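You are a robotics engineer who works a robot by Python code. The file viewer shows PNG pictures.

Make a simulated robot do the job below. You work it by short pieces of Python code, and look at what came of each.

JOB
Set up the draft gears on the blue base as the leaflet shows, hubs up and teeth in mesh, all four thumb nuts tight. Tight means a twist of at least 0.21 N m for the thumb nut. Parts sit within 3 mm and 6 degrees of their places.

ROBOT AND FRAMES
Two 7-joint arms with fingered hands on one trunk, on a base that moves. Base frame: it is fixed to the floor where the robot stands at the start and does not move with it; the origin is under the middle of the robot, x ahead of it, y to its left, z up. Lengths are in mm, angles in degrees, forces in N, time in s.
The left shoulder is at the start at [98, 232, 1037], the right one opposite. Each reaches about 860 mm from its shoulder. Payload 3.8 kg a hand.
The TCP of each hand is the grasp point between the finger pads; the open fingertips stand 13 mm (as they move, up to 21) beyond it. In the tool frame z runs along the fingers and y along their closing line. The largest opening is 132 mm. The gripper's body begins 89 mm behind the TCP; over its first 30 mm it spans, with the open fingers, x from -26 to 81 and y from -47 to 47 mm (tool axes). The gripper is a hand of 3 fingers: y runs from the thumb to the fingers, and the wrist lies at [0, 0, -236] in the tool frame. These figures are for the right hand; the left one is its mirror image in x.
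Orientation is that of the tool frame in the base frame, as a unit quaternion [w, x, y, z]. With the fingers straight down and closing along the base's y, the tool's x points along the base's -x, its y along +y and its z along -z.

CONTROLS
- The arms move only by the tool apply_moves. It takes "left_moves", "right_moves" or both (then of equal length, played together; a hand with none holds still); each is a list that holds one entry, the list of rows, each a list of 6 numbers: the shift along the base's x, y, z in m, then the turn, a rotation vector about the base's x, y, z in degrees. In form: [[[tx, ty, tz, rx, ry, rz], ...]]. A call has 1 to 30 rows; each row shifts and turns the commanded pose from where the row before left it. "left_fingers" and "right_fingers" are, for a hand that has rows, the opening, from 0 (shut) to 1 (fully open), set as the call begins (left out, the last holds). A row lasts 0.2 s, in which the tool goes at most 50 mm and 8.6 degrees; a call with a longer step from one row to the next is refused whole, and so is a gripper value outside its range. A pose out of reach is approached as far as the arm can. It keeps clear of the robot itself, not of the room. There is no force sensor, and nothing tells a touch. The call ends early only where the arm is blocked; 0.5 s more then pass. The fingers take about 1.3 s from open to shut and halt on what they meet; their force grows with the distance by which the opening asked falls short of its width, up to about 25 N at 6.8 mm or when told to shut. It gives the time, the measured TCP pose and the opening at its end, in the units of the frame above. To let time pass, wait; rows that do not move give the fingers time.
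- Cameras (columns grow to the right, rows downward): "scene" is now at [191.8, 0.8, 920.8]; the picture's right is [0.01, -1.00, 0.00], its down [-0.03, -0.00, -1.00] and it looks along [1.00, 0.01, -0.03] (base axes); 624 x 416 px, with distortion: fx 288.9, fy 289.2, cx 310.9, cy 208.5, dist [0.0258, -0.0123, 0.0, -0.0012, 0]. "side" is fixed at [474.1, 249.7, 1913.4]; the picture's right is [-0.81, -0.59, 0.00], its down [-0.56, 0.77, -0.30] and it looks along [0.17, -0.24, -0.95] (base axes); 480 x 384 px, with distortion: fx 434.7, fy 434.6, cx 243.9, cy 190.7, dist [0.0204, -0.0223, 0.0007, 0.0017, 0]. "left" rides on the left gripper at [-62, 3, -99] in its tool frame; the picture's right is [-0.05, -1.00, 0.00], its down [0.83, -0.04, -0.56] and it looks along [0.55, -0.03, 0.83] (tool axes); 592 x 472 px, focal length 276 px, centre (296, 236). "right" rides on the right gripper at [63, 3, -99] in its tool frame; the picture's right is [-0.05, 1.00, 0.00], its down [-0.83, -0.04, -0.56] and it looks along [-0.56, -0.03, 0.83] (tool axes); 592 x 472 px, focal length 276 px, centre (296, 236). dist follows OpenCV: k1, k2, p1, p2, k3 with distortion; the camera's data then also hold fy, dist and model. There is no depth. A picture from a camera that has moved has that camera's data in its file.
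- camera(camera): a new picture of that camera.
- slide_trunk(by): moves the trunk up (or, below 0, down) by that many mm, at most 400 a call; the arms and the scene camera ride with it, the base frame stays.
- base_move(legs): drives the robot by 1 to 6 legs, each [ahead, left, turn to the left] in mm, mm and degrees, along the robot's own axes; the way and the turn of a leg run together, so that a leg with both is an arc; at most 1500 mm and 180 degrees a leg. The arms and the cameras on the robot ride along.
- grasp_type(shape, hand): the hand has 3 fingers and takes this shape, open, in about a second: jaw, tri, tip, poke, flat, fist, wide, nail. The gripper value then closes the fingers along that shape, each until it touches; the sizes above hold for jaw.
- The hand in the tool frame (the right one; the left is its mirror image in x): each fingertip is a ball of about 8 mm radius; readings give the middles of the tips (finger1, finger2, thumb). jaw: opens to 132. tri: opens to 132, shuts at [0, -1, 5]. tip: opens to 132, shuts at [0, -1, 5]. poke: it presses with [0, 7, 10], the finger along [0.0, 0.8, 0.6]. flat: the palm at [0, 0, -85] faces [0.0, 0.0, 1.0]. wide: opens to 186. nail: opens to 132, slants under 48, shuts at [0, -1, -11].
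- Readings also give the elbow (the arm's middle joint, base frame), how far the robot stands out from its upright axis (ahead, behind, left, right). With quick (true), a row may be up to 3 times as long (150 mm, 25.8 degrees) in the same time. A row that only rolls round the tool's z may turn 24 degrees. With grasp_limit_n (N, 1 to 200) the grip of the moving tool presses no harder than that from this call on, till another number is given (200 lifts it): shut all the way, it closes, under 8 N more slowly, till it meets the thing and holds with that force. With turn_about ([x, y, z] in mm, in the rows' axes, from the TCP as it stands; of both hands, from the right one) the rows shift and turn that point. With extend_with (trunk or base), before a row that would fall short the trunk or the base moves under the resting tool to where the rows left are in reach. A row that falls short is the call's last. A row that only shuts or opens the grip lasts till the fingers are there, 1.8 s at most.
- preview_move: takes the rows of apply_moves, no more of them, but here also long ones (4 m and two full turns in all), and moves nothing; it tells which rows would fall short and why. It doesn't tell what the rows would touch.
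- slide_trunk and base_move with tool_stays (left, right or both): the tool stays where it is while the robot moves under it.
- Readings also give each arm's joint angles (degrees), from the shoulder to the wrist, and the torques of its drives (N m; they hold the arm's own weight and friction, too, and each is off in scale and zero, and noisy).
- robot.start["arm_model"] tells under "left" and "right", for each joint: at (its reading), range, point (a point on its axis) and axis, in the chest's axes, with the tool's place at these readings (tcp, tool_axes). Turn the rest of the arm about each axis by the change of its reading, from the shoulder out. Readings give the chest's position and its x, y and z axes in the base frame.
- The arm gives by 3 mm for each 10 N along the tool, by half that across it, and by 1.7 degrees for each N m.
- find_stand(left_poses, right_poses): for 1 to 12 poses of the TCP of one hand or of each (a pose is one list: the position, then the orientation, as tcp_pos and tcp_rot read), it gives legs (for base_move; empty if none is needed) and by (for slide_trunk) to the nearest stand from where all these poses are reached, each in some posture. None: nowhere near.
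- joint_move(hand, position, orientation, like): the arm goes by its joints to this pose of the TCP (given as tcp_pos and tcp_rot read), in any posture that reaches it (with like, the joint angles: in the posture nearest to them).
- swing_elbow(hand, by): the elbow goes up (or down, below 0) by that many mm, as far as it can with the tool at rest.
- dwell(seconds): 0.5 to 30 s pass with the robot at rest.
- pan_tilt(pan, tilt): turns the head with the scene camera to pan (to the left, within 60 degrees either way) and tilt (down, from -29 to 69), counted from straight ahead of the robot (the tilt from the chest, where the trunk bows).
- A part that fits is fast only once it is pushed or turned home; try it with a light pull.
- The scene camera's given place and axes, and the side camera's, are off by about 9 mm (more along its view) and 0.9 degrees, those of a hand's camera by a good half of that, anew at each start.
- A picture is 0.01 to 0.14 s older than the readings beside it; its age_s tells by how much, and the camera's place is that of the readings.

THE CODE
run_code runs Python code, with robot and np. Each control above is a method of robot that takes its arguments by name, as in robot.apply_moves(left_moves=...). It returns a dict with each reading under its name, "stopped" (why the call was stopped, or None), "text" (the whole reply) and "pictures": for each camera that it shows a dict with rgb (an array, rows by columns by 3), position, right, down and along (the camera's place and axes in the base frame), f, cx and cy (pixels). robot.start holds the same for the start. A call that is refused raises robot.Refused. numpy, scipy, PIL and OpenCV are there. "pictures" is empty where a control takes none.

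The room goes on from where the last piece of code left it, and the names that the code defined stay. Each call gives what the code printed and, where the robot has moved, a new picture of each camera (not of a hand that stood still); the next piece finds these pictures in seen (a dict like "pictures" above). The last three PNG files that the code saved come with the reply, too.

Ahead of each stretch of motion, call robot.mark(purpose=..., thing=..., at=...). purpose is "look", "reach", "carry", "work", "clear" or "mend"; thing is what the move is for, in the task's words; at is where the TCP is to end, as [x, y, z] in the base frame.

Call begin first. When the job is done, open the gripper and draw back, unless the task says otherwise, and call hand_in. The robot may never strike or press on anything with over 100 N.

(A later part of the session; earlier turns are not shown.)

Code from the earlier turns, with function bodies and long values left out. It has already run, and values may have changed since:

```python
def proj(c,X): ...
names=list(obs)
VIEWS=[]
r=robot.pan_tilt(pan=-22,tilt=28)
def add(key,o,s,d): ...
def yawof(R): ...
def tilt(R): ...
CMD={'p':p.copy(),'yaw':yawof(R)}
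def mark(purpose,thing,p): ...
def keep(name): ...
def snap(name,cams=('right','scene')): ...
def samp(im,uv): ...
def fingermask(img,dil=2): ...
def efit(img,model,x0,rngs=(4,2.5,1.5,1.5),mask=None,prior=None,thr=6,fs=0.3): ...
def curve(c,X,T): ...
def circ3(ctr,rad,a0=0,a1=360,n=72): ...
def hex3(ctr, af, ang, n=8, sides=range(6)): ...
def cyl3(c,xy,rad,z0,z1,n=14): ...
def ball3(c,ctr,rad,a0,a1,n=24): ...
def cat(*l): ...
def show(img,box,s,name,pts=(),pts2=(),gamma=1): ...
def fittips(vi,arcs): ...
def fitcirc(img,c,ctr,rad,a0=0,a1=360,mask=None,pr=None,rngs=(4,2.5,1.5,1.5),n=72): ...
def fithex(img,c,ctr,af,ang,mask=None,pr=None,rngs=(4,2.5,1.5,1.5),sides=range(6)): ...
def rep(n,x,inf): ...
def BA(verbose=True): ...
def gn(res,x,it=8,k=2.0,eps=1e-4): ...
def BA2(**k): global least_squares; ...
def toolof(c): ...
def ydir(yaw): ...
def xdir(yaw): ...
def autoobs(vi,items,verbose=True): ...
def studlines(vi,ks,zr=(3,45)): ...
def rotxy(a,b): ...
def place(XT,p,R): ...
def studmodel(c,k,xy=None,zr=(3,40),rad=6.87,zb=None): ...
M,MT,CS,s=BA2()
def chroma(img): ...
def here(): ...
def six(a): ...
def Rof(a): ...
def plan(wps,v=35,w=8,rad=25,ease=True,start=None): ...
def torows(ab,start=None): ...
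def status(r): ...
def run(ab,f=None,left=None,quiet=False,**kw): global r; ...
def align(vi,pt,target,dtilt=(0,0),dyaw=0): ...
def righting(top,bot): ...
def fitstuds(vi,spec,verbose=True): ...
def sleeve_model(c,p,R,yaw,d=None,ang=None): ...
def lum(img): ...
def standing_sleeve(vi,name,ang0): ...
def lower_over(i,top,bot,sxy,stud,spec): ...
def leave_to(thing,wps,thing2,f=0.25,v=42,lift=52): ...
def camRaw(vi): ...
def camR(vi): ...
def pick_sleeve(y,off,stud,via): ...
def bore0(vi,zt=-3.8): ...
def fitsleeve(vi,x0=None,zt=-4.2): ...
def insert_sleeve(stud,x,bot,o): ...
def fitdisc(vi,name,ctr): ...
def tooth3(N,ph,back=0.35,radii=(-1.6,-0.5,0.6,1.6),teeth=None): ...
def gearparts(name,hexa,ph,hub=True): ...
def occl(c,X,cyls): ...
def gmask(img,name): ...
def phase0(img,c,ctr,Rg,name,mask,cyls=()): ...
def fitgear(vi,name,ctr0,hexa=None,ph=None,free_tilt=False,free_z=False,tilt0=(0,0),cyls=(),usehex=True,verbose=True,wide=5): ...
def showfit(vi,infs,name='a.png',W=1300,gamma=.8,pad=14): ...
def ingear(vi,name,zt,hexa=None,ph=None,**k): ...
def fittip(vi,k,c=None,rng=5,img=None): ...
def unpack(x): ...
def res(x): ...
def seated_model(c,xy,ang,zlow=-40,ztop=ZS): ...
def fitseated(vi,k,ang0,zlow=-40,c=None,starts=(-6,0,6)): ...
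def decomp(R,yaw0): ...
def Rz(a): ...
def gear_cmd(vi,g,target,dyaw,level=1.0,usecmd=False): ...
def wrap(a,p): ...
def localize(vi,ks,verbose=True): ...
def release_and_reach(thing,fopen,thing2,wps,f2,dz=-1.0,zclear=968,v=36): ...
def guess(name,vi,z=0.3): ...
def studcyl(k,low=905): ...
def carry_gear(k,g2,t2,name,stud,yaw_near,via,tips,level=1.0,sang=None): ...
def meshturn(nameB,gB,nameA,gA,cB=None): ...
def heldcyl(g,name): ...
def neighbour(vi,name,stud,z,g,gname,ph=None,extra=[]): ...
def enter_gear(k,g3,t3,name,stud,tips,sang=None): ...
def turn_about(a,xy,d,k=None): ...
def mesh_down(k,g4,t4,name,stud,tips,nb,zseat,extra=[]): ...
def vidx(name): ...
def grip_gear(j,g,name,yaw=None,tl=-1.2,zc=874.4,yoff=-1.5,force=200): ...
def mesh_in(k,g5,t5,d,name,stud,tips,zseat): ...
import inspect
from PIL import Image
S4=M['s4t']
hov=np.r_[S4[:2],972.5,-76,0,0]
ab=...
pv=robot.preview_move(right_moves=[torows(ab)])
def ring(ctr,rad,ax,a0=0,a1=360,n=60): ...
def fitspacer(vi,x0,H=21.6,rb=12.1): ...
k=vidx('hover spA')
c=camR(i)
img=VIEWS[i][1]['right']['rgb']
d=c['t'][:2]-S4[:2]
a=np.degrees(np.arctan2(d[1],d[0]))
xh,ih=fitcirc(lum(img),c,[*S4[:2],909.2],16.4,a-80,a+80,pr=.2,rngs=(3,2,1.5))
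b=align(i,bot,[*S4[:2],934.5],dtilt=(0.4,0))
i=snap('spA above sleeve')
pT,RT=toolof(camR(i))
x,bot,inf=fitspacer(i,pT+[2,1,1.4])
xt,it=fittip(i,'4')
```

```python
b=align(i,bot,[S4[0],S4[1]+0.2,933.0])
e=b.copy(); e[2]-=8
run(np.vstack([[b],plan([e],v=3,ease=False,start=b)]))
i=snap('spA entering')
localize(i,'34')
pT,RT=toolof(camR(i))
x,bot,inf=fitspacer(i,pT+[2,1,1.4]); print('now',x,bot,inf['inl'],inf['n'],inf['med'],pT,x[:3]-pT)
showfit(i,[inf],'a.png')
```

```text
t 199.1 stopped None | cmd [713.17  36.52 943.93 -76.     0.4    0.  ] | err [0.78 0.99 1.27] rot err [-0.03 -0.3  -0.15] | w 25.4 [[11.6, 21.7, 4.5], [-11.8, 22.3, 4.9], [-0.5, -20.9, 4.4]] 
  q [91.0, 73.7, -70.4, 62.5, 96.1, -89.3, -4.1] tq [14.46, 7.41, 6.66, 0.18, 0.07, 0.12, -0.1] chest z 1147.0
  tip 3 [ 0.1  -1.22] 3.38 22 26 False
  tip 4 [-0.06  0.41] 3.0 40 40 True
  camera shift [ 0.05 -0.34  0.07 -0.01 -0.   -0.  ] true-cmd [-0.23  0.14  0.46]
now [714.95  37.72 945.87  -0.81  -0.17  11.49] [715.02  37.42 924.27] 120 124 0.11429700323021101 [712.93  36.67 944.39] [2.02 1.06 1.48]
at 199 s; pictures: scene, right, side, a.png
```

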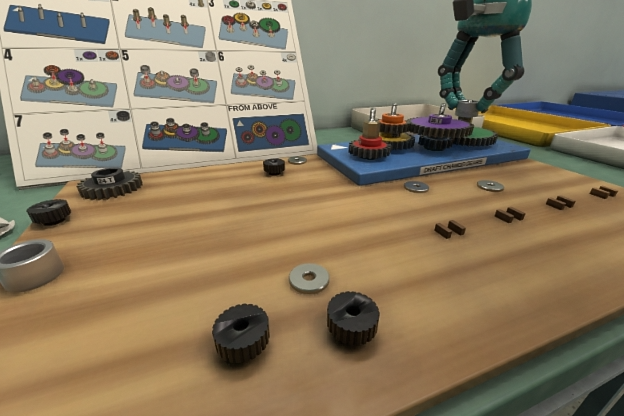

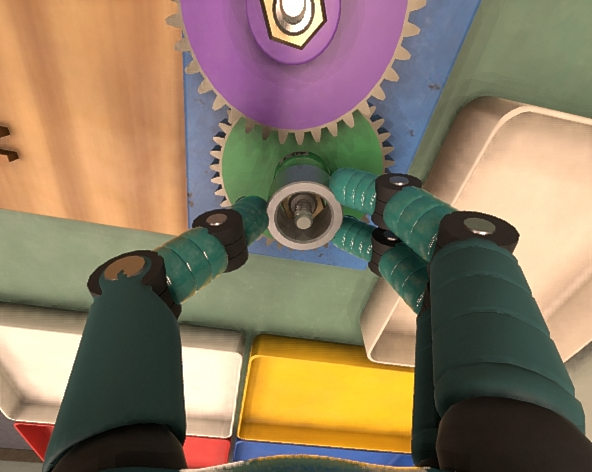

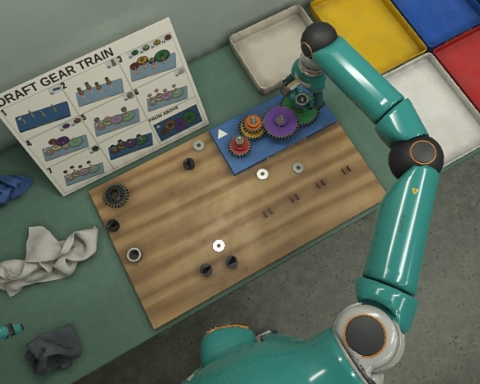

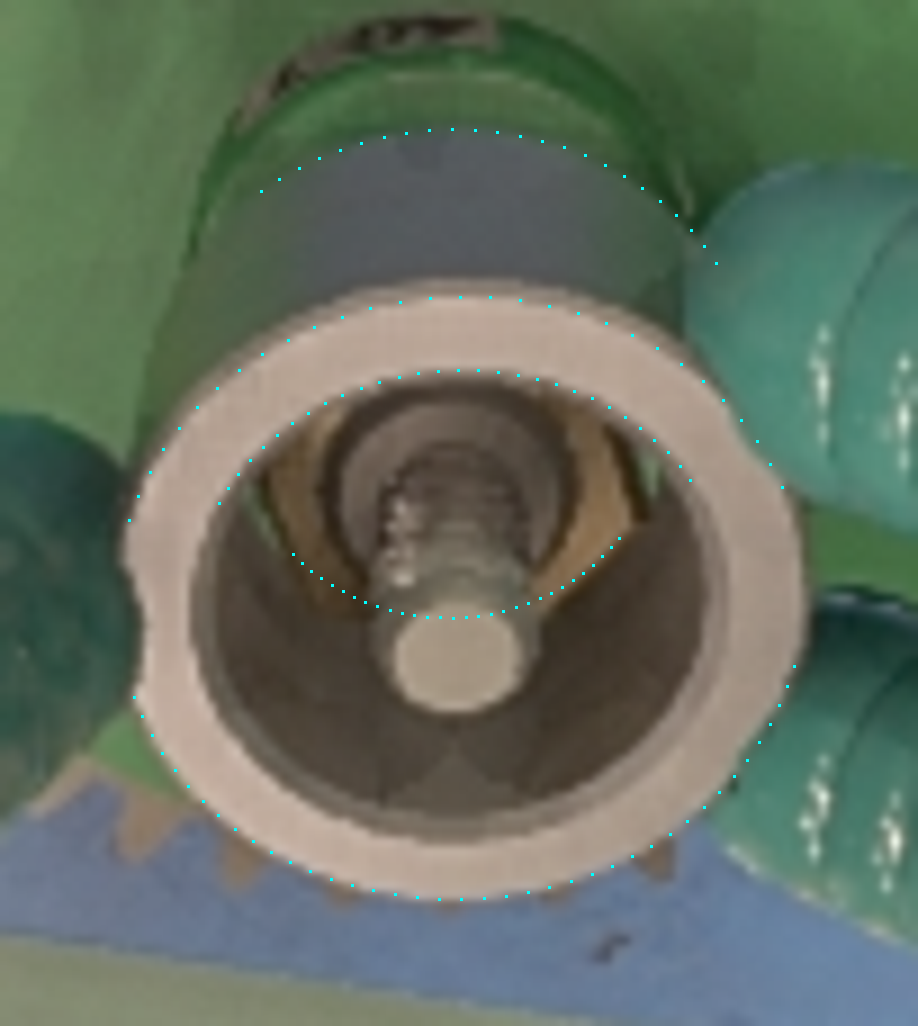

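```python
e=here()+[0,-0.3,-15.6,0,0,0]
run(plan([e],v=6))
i=snap('spA down')
localize(i,'4')
pT,RT=toolof(camR(i))
x,bot,inf=fitspacer(i,pT+[2,1,1.4]); print('now',x,bot,inf['inl'],inf['n'],inf['med'],pT,x[:3]-pT)
showfit(i,[inf],'a.png')
```

```text
t 200.2 stopped None | cmd [713.17  36.22 928.33 -76.     0.4    0.  ] | err [0.5  0.71 2.27] rot err [-0.08 -0.4  -0.15] | w 25.6 [[11.6, 21.7, 4.5], [-11.8, 22.3, 4.9], [-0.5, -20.9, 4.4]] 
  q [89.4, 73.3, -70.3, 62.6, 95.8, -87.7, -4.1] tq [13.22, 6.85, 6.33, 0.08, 0.14, 0.19, -0.17] chest z 1147.1
  tip 4 [0.95 1.22] 3.12 31 37 True
  camera shift [-0.95 -1.04  0.2  -0.01  0.01 -0.02] true-cmd [-0.04  0.3   0.83]
now [715.09  37.64 931.07   0.02   0.14  12.56] [715.04  37.64 909.47] 117 131 0.11386544415873374 [713.13  36.52 929.16] [1.96 1.11 1.91]
at 200 s; pictures: scene, right, side, a.png
```

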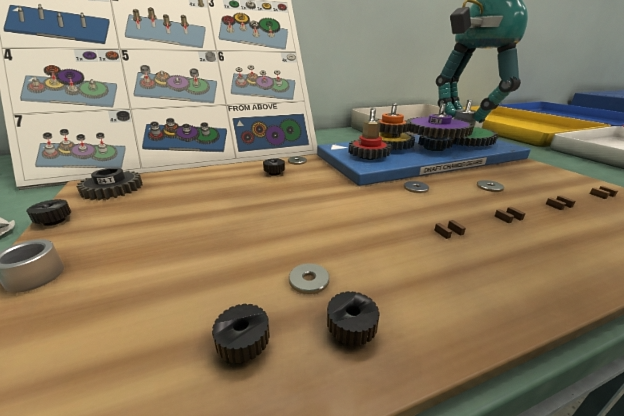

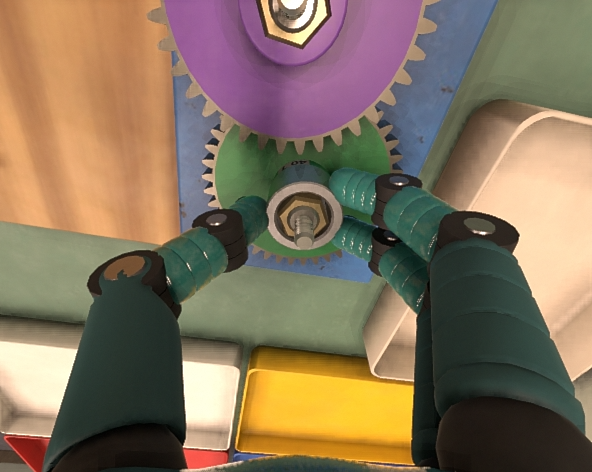

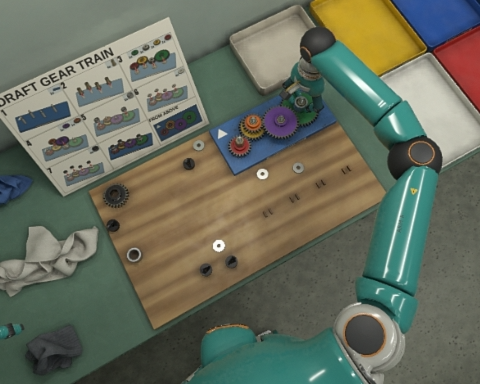

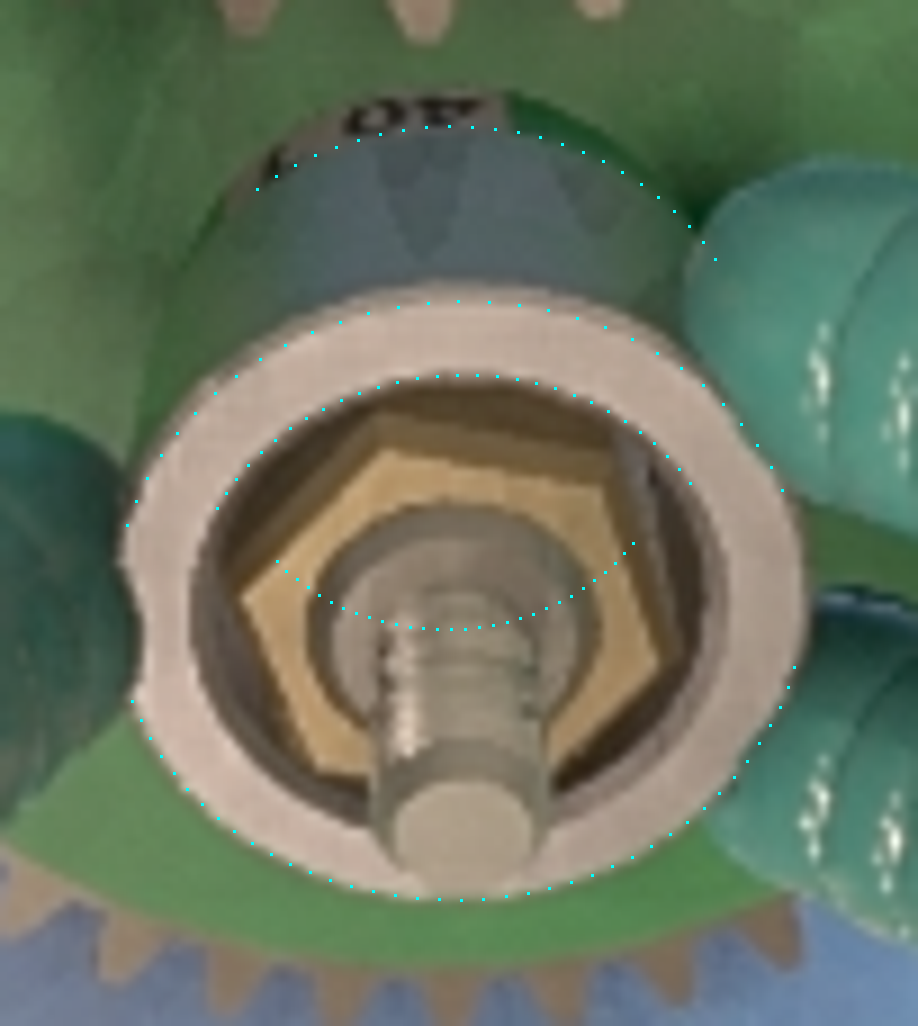

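```python
hB=np.r_[577,577,908,-25,0,0]
k=release_and_reach('spacer',0.33,'spacer',[np.r_[640,160,985,-66,0,0],np.r_[580,520,965,-30,0,0],np.r_[577,577,935,-25,0,0],hB],0.36,dz=0,zclear=972,v=42)
i=snap('hover spB')
x,bot,inf=fitspacer(i,[577,577,884.9]); print(x,bot,inf['inl'],inf['n'],toolof(camR(i))[0])
show(VIEWS[i][1]['right']['rgb'],(180,100,420,330),4.5,'a.png',[inf['p']])
show(VIEWS[k][1]['right']['rgb'],(180,100,420,330),4.5,'b.png')
```

```text
t 205.8 stopped None | cmd [577. 577. 908. -25.   0.   0.] | err [1.54 1.09 1.  ] rot err [-0.    0.23  0.25] | w 47.2 [[11.8, 32.1, 4.9], [-12.5, 31.8, 5.8], [-0.8, -31.8, 4.2]] 
  q [105.3, 21.4, -75.3, 82.9, 89.7, -88.3, 18.4] tq [15.67, 5.14, 7.47, 0.77, 0.03, 0.16, -0.1] chest z 1147.5
[577.35 577.6  884.98   0.44   0.09  12.  ] [577.31 577.77 863.39] 152 152 [579.73 577.17 908.53]
at 206 s; pictures: scene, right, side, a.png, b.png
```

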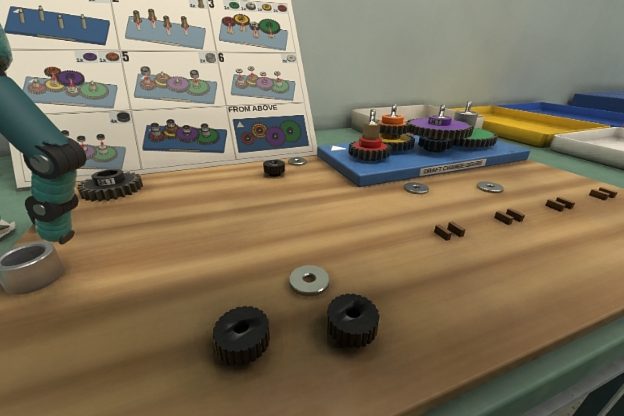

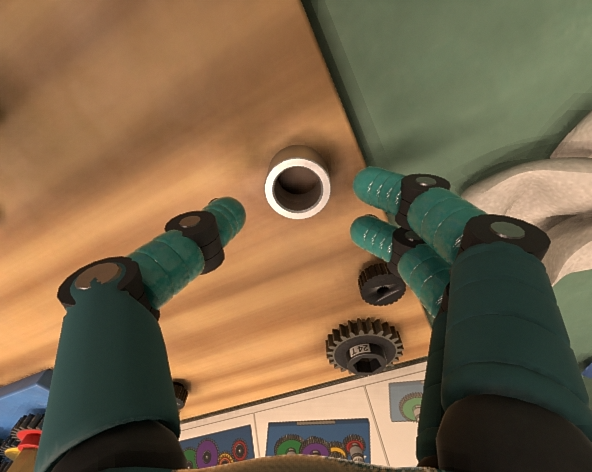

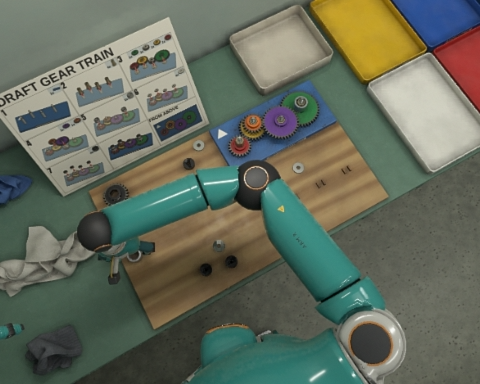

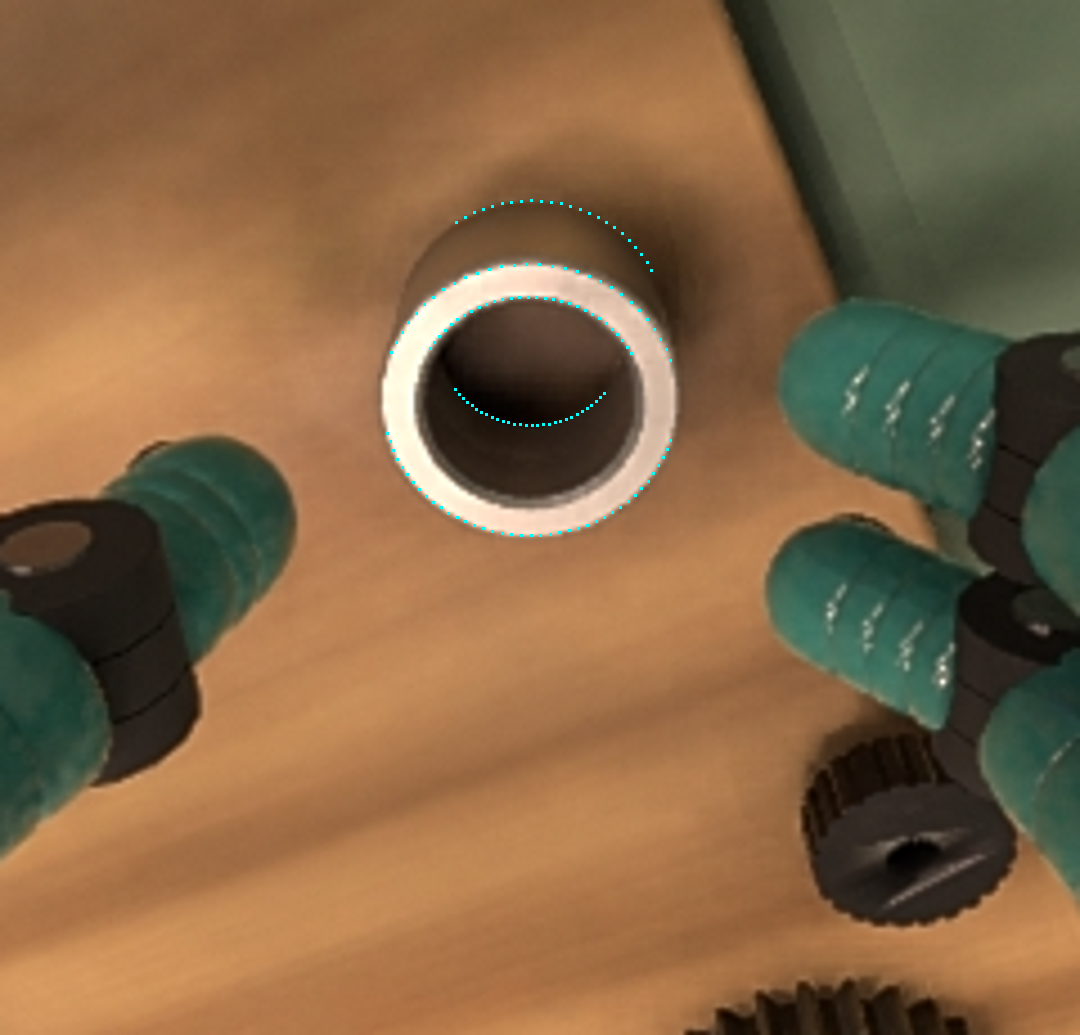

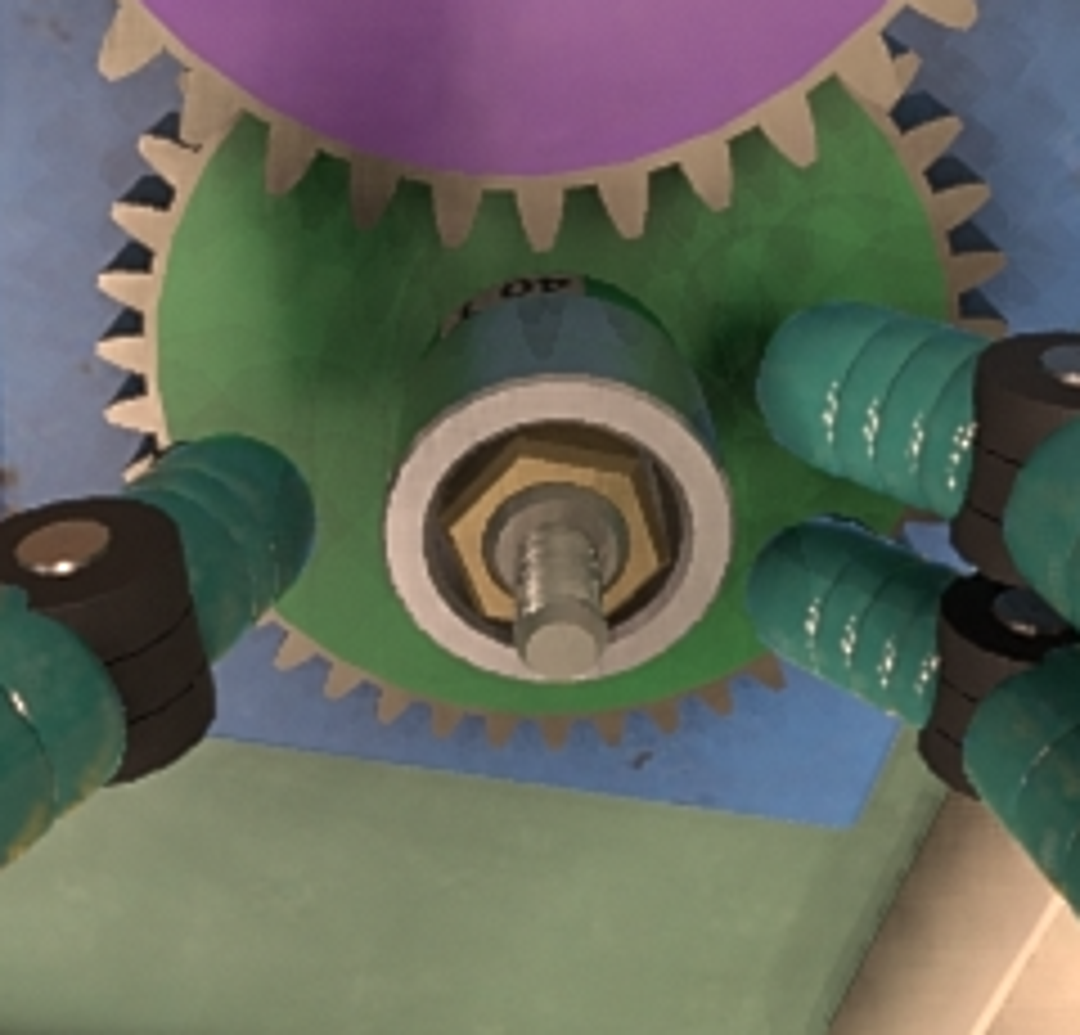

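```python
pT=toolof(camR(i))[0]
g=np.r_[here()[:2]+(x[:2]-pT[:2])-1.5*ydir(-25)[:2]-0.3*xdir(-25)[:2],882.7,-25,0,0]
mark('reach','spacer',g)
run(plan([g],v=14),f=0.31,quiet=True)
run([here()]*3,f=0,grasp_limit_n=10)
i=snap('grip spB')
assert 22<r['right_width']<30
S1=M['s1t']
hov=np.r_[S1[:2]-2.2*ydir(-62)[:2]-0.6*xdir(-62)[:2],955.5,-62,0,0]
mark('carry','spacer',np.r_[S1[:2],929])
a=here()
ab=[a+[0,0,z,0,0,0] for z in (1.5,5,12)]
ab=np.vstack([ab,plan([np.r_[a[:2]+[5,-20],945,-27,0,0],np.r_[675,300,985,-55,0,0],np.r_[hov[:2],985,-62,0,0],hov+[0,0,14,0,0,0]],v=40,rad=30,start=ab[-1],ease=False),[hov+[0,0,z,0,0,0] for z in (6,0)]])
pv=robot.preview_move(right_moves=[torows(ab)]); assert 'every row is in reach' in pv['text'],pv['text']
print(np.round(ab[-7:],1))
run(ab)
i=snap('spB over s1')
localize(i,'1234')
pT,RT=toolof(camR(i))
x,bot,inf=fitspacer(i,pT+2.2*ydir(-62)+0.6*xdir(-62)+[0,0,1.6]); print('now',x,bot,inf['inl'],inf['n'],inf['med'],pT,x[:3]-pT,S1)
xt,it=fittip(i,'1'); print('tip',xt)
showfit(i,[inf,it],'a.png')
```

```text
t 208.2 stopped None | cmd [574.26 575.95 882.7  -25.     0.     0.  ] | err [ 1.41 -0.43  0.8 ] rot err [-0.    0.23  0.25] | w 26.1 [[12.2, 20.7, 5.6], [-12.0, 23.1, 4.6], [-0.5, -20.5, 3.8]] 
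  q [102.9, 21.0, -76.7, 83.6, 87.4, -86.3, 19.0] tq [16.03, 4.38, 7.38, 0.69, 0.11, 0.09, -0.13] chest z 1147.5
[[653.9 356.4 976.2 -48.8   0.    0. ]
 [667.  321.3 981.6 -52.7   0.    0. ]
 [678.8 285.6 984.7 -56.3   0.    0. ]
 [688.9 249.1 985.  -59.6   0.    0. ]
 [696.1 222.8 969.5 -62.    0.    0. ]
 [696.1 222.8 961.5 -62.    0.    0. ]
 [696.1 222.8 955.5 -62.    0.    0. ]]
t 211.9 stopped None | cmd [696.14 222.82 955.5  -62.     0.     0.  ] | err [-0.47  0.06  0.1 ] rot err [ 0.04 -0.25  0.22] | w 26.1 [[12.2, 20.7, 5.6], [-12.0, 23.1, 4.6], [0.1, -21.0, 3.9]] 
  q [95.2, 64.6, -69.0, 83.3, 93.9, -91.5, 12.0] tq [16.09, 5.97, 7.28, -0.11, 0.06, 0.04, -0.17] chest z 1147.9
  tip 1 [0.65 1.71] 3.54 27 35 False
  tip 2 [0.22 1.94] 2.99 40 40 True
  tip 3 [0.36 1.88] 2.96 40 40 True
  tip 4 [0.47 1.49] 3.0 40 40 True
  camera shift [-0.21 -1.77  0.11  0.02 -0.   -0.05] true-cmd [-0.37 -1.29  0.38]
now [697.64 222.78 959.64  -0.91  -0.15  11.48] [697.7  222.44 938.04] 99 111 0.14942569703022984 [695.78 221.52 955.88] [1.87 1.26 3.76] [697.8  224.38 948.41]
tip [697.56 224.65   2.95]
at 212 s; pictures: scene, right, side, a.png
```

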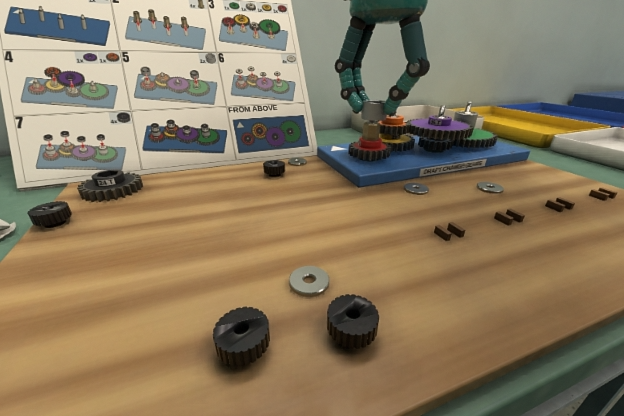

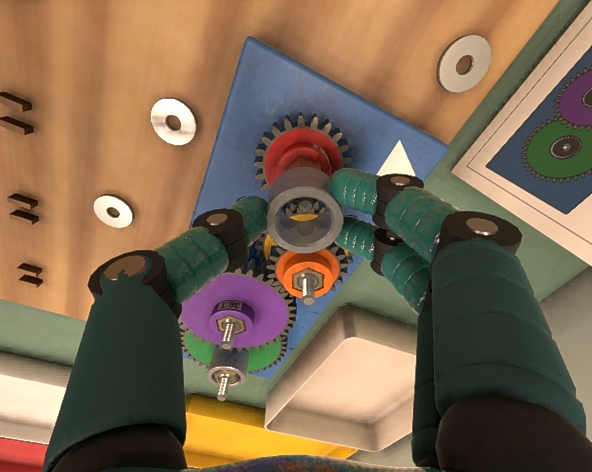

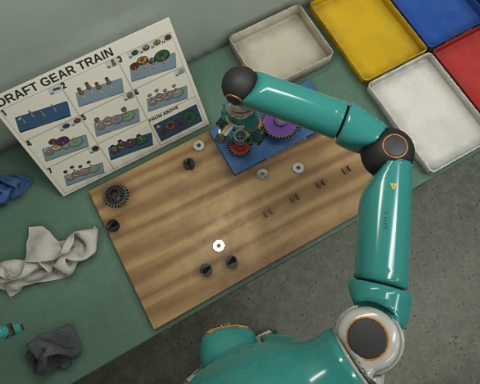

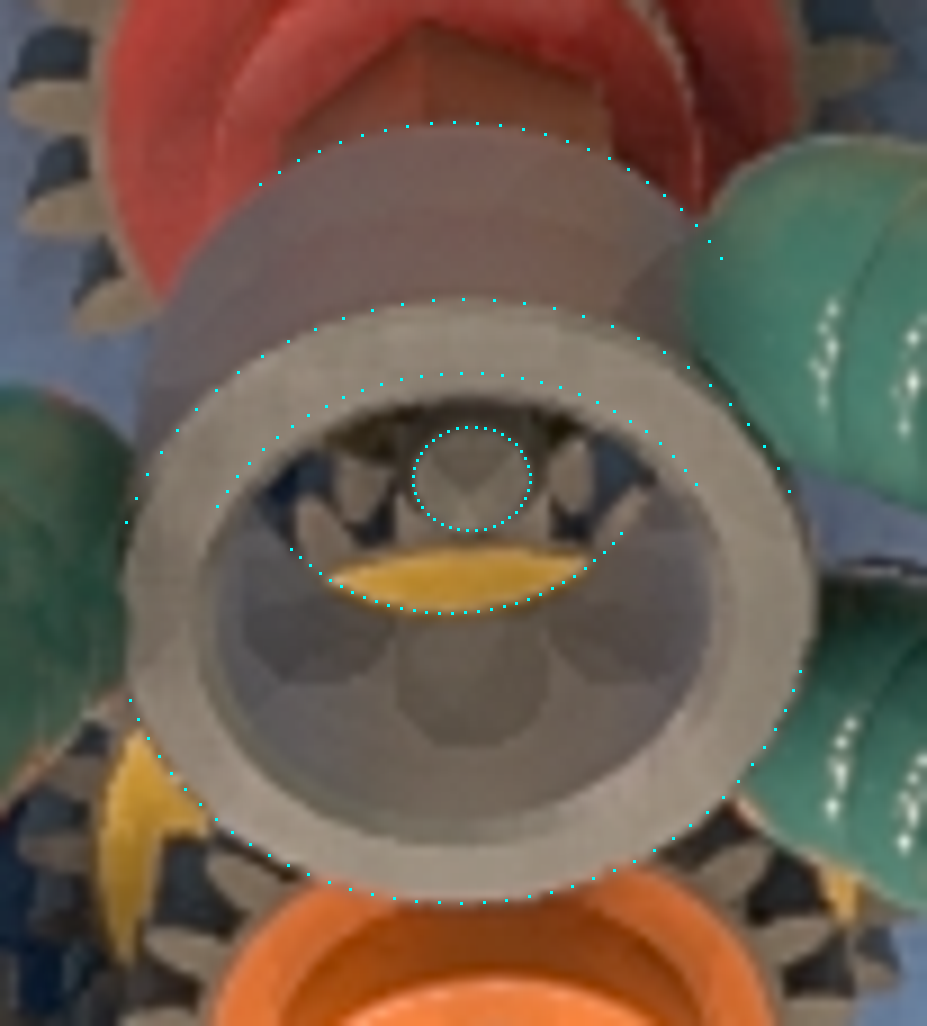

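```python
k=vidx('grip spB'); pT0,R0=toolof(camR(k))
x0,b0,inf0=fitspacer(k,[577.5,577.6,884.9]); print('grip',x0,inf0['inl'],inf0['n'],R0.T@(x0[:3]-pT0),R0.T@(b0-pT0))
print('now in tool',RT.T@(x[:3]-pT),RT.T@(bot-pT))
im0=show(VIEWS[k][1]['right']['rgb'],(255,155,355,260),6,None,[inf0['p']])
im1=show(VIEWS[i][1]['right']['rgb'],(255,155,355,260),6,None,[inf0['p']])
o=Image.new('RGB',(1200,630)); o.paste(im0,(0,0)); o.paste(im1,(600,0)); o.save('a.png')
```

```text
grip [577.85 579.19 886.06  -0.18   1.6   11.92] 142 144 [-0.63  2.42 -2.95] [-0.13  2.13 18.64]
now in tool [ 0.22  2.25 -3.75] [-0.07  2.07 17.84]
at 212 s; pictures: a.png
```

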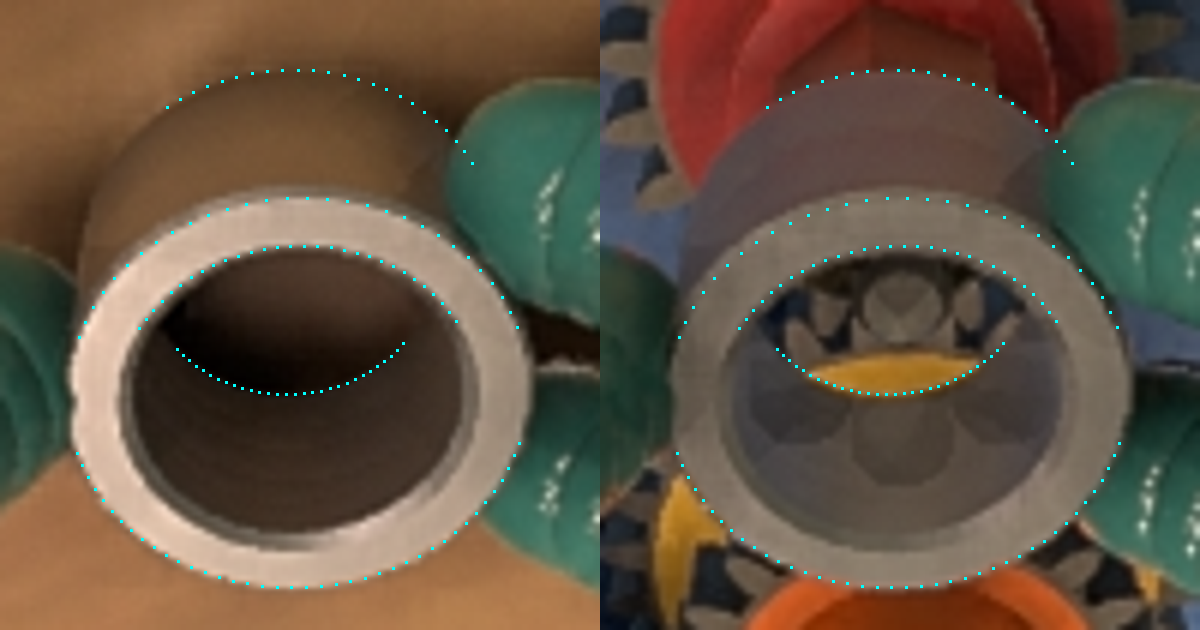

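```python
bot=pT+RT@np.array([-0.35,2.1,19.1]); print(bot)
b=align(i,bot,[S1[0],S1[1]-0.3,933.5])
e=b.copy(); e[2]-=8.5
run(np.vstack([[b],plan([e],v=3,ease=False,start=b)]))
i=snap('spB entering')
localize(i,'1234')
pT,RT=toolof(camR(i))
x,bot,inf=fitspacer(i,pT+RT@np.array([-0.3,2.3,-2.5])); print('now',x,bot,inf['inl'],inf['n'],inf['med'],pT,RT.T@(x[:3]-pT))
showfit(i,[inf],'a.png')
```

```text
[697.86 222.21 936.78]
t 213.0 stopped None | cmd [696.08 224.69 943.72 -62.     0.     0.  ] | err [ 0.07 -0.48  0.08] rot err [-0.07 -0.31 25.  ] | w 26.4 [[12.2, 20.7, 5.6], [-12.0, 23.1, 4.6], [0.1, -21.0, 3.9]] 
  q [95.1, 64.6, -70.7, 83.8, 94.0, -89.6, 12.3] tq [15.27, 7.0, 7.69, 0.36, 0.04, 0.12, -0.15] chest z 1147.6
  tip 1 [-0.82  1.32] 2.97 40 40 True
  tip 2 [-1.    1.82] 2.95 40 40 True
  tip 3 [-0.6   2.48] 2.93 40 40 True
  tip 4 [-0.81  3.39] 2.82 40 40 True
  camera shift [ 0.59 -0.74  0.77 -0.05 -0.01 -0.07] true-cmd [ 0.16 -1.52  1.03]
now [698.47 223.64 948.05   1.04   0.89  11.98] [698.14 224.03 926.45] 105 124 0.19860973768938997 [696.24 223.17 944.74] [-0.65  2.2  -3.29]
at 213 s; pictures: scene, right, side, a.png
```

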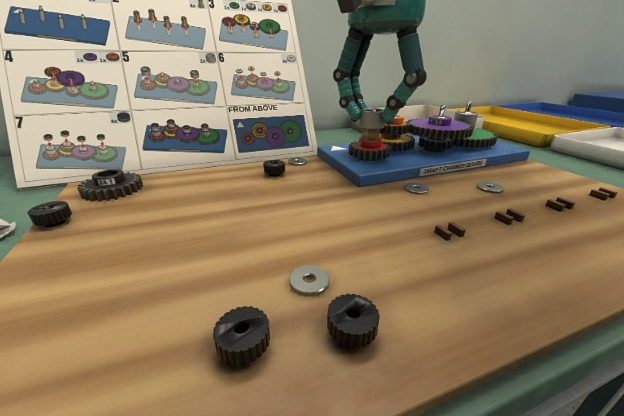

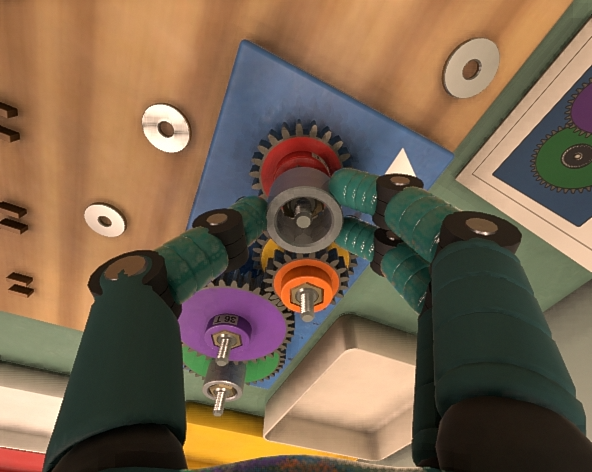

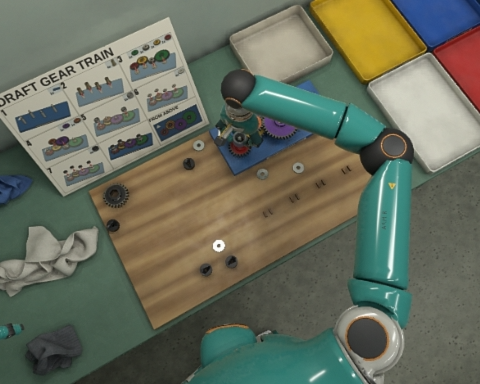

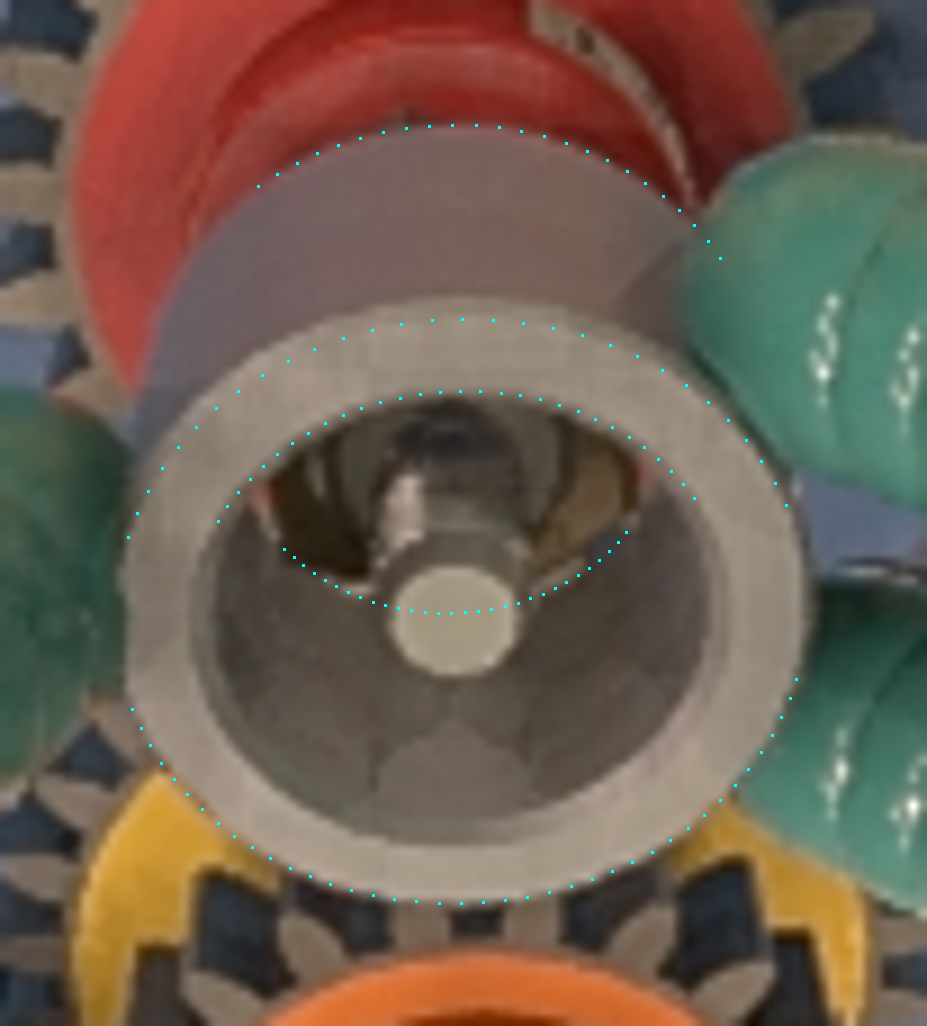

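```python
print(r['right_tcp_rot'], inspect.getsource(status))
e=here()+[-0.2,0.3,-16.8,0,0,0]
run(plan([e],v=6))
i=snap('spB down')
localize(i,'1234')
pT,RT=toolof(camR(i))
x,bot,inf=fitspacer(i,pT+RT@np.array([-0.3,2.3,-2.5])); print('now',x,bot,inf['inl'],inf['n'],inf['med'],pT,RT.T@(x[:3]-pT))
showfit(i,[inf],'a.png')
```

```text
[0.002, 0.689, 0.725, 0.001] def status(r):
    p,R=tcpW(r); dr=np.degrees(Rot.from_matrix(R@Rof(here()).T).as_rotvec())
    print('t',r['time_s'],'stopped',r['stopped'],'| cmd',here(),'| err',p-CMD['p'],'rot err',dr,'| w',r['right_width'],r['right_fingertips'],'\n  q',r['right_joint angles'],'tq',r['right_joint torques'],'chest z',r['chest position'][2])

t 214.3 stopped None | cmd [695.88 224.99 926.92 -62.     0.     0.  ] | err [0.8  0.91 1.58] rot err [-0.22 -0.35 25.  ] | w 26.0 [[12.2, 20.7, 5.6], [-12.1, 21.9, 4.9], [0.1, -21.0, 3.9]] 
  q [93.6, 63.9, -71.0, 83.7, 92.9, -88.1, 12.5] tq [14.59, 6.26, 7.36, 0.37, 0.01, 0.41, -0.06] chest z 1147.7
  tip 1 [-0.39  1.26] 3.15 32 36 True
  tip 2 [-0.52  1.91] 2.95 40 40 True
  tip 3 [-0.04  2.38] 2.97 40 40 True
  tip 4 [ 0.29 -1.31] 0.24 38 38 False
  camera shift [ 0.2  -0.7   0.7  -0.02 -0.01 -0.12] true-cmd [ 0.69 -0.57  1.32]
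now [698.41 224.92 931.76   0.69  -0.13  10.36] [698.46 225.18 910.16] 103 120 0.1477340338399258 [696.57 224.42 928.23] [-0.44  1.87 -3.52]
at 214 s; pictures: scene, right, side, a.png
```

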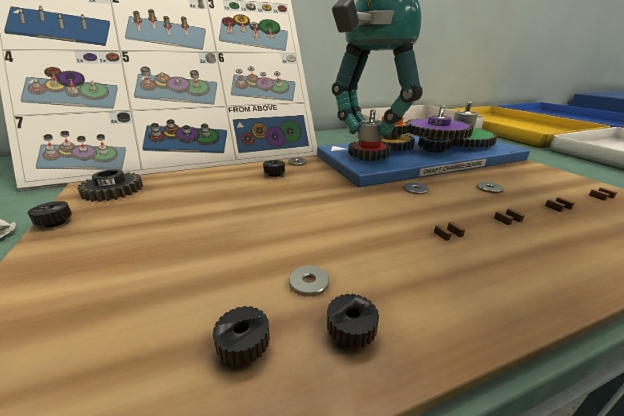

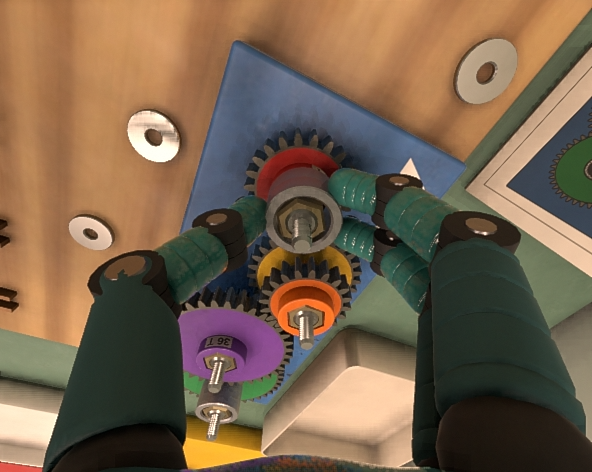

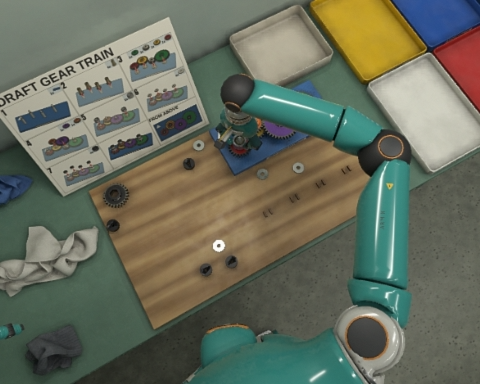

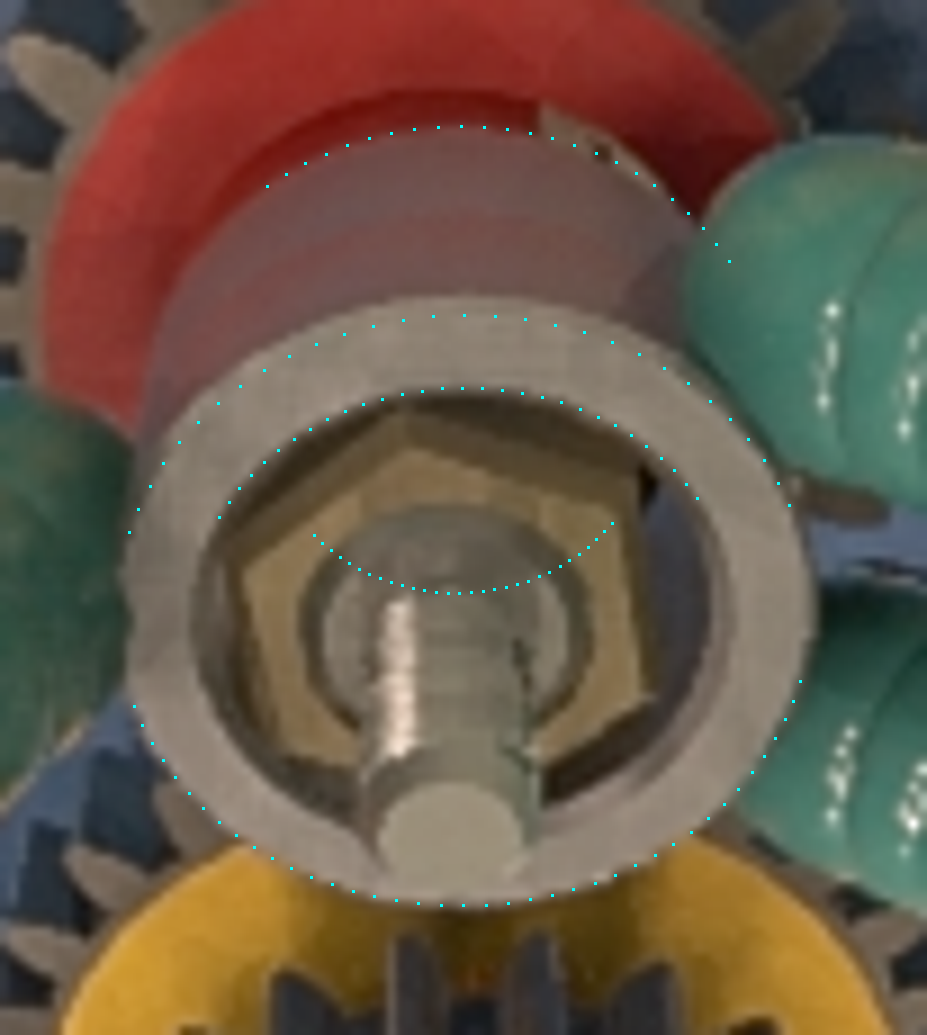

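```python
print(R0)
import types
used=set()
for n_,f_ in list(globals().items()):
    if isinstance(f_,types.FunctionType) and f_.__globals__ is globals():
        def names(co):
            s=set(co.co_names)
            for k_ in co.co_consts:
                if isinstance(k_,types.CodeType): s|=names(k_)
            return s
        used|={u for u in names(f_.__code__) if u in globals() and not isinstance(globals()[u],(types.FunctionType,types.ModuleType,type))}
print(sorted(used))
```

```text
[[-0.91  0.42 -0.  ]
 [ 0.42  0.91 -0.  ]
 [ 0.   -0.   -1.  ]]
['AM', 'CMD', 'CT', 'CT0', 'FIX', 'GN', 'GROUPS', 'HUBH', 'LINES', 'LOG', 'M', 'MOD', 'MT', 'OBS', 'PO', 'R0', 'Rw', 'SL', 'SLANG', 'TIPR', 'TIPS', 'VIEWS', 'ZS', 'c0', 'ov', 'r', 'robot', 'vs', 'x']
at 214 s; pictures: none, as the robot has not moved
```

```python
R0=np.diag([-1.,1.,-1.]); status(r)
mark('clear','spacer',[*CMD['p'][:2],972])
r=robot.grasp_type(shape='nail',hand='right')
print(r['text'])
i=snap('released spB')
show(VIEWS[i][1]['right']['rgb'],(180,100,420,330),4.5,'a.png')
```

```text
t 214.3 stopped None | cmd [695.88 224.99 926.92 -62.     0.     0.  ] | err [0.8  0.91 1.58] rot err [-0.11 -0.33  0.22] | w 26.0 [[12.2, 20.7, 5.6], [-12.1, 21.9, 4.9], [0.1, -21.0, 3.9]] 
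  q [93.6, 63.9, -71.0, 83.7, 92.9, -88.1, 12.5] tq [14.59, 6.26, 7.36, 0.37, 0.01, 0.41, -0.06] chest z 1147.7
time_s: 215.2
left_tcp_pos: [795.0, 543.8, 1169.6]
left_tcp_rot: [0.002, 0.217, 0.976, -0.002]
left_width: 131.9
left_shape: jaw
left_fingertips: [[-11.5, 74.3, 4.5], [11.8, 73.8, 4.5], [-0.2, -74.8, 3.9]]
left_joint angles: [122.6, 99.8, -69.6, 112.3, -58.4, 111.3, -43.5]
left_joint torques: [8.21, 0.04, 4.82, -0.53, 0.26, -0.27, -0.15]
left_elbow: [686.2, 796.7, 1284.3]
right_tcp_pos: [726.4, -93.9, 927.4]
right_tcp_rot: [0.002, 0.689, 0.725, 0.001]
right_width: 123.3
right_shape: nail
right_fingertips: [[11.8, 68.2, 6.9], [-11.9, 70.1, 6.4], [0.2, -73.3, 5.6]]
right_joint angles: [93.5, 63.9, -71.0, 83.7, 92.9, -88.1, 12.5]
right_joint torques: [15.66, 5.96, 7.38, 0.11, 0.12, 0.04, -0.13]
right_elbow: [430.8, -144.3, 1168.2]
trunk travel left (down, up): [-443.0, 38.0]
robot x, y, heading: [331.5, 379.3, -25.2]
stands out: [639.0, 280.0, 594.0, 504.0]
chest position: [344.1, 377.2, 1147.6]
chest axes: [[0.8687, -0.4055, -0.2846], [0.423, 0.9061, 0.0], [0.2579, -0.1204, 0.9586]]
head pan, tilt: [-21.9, 28.0]
at 215 s; pictures: scene, right, side, a.png
```

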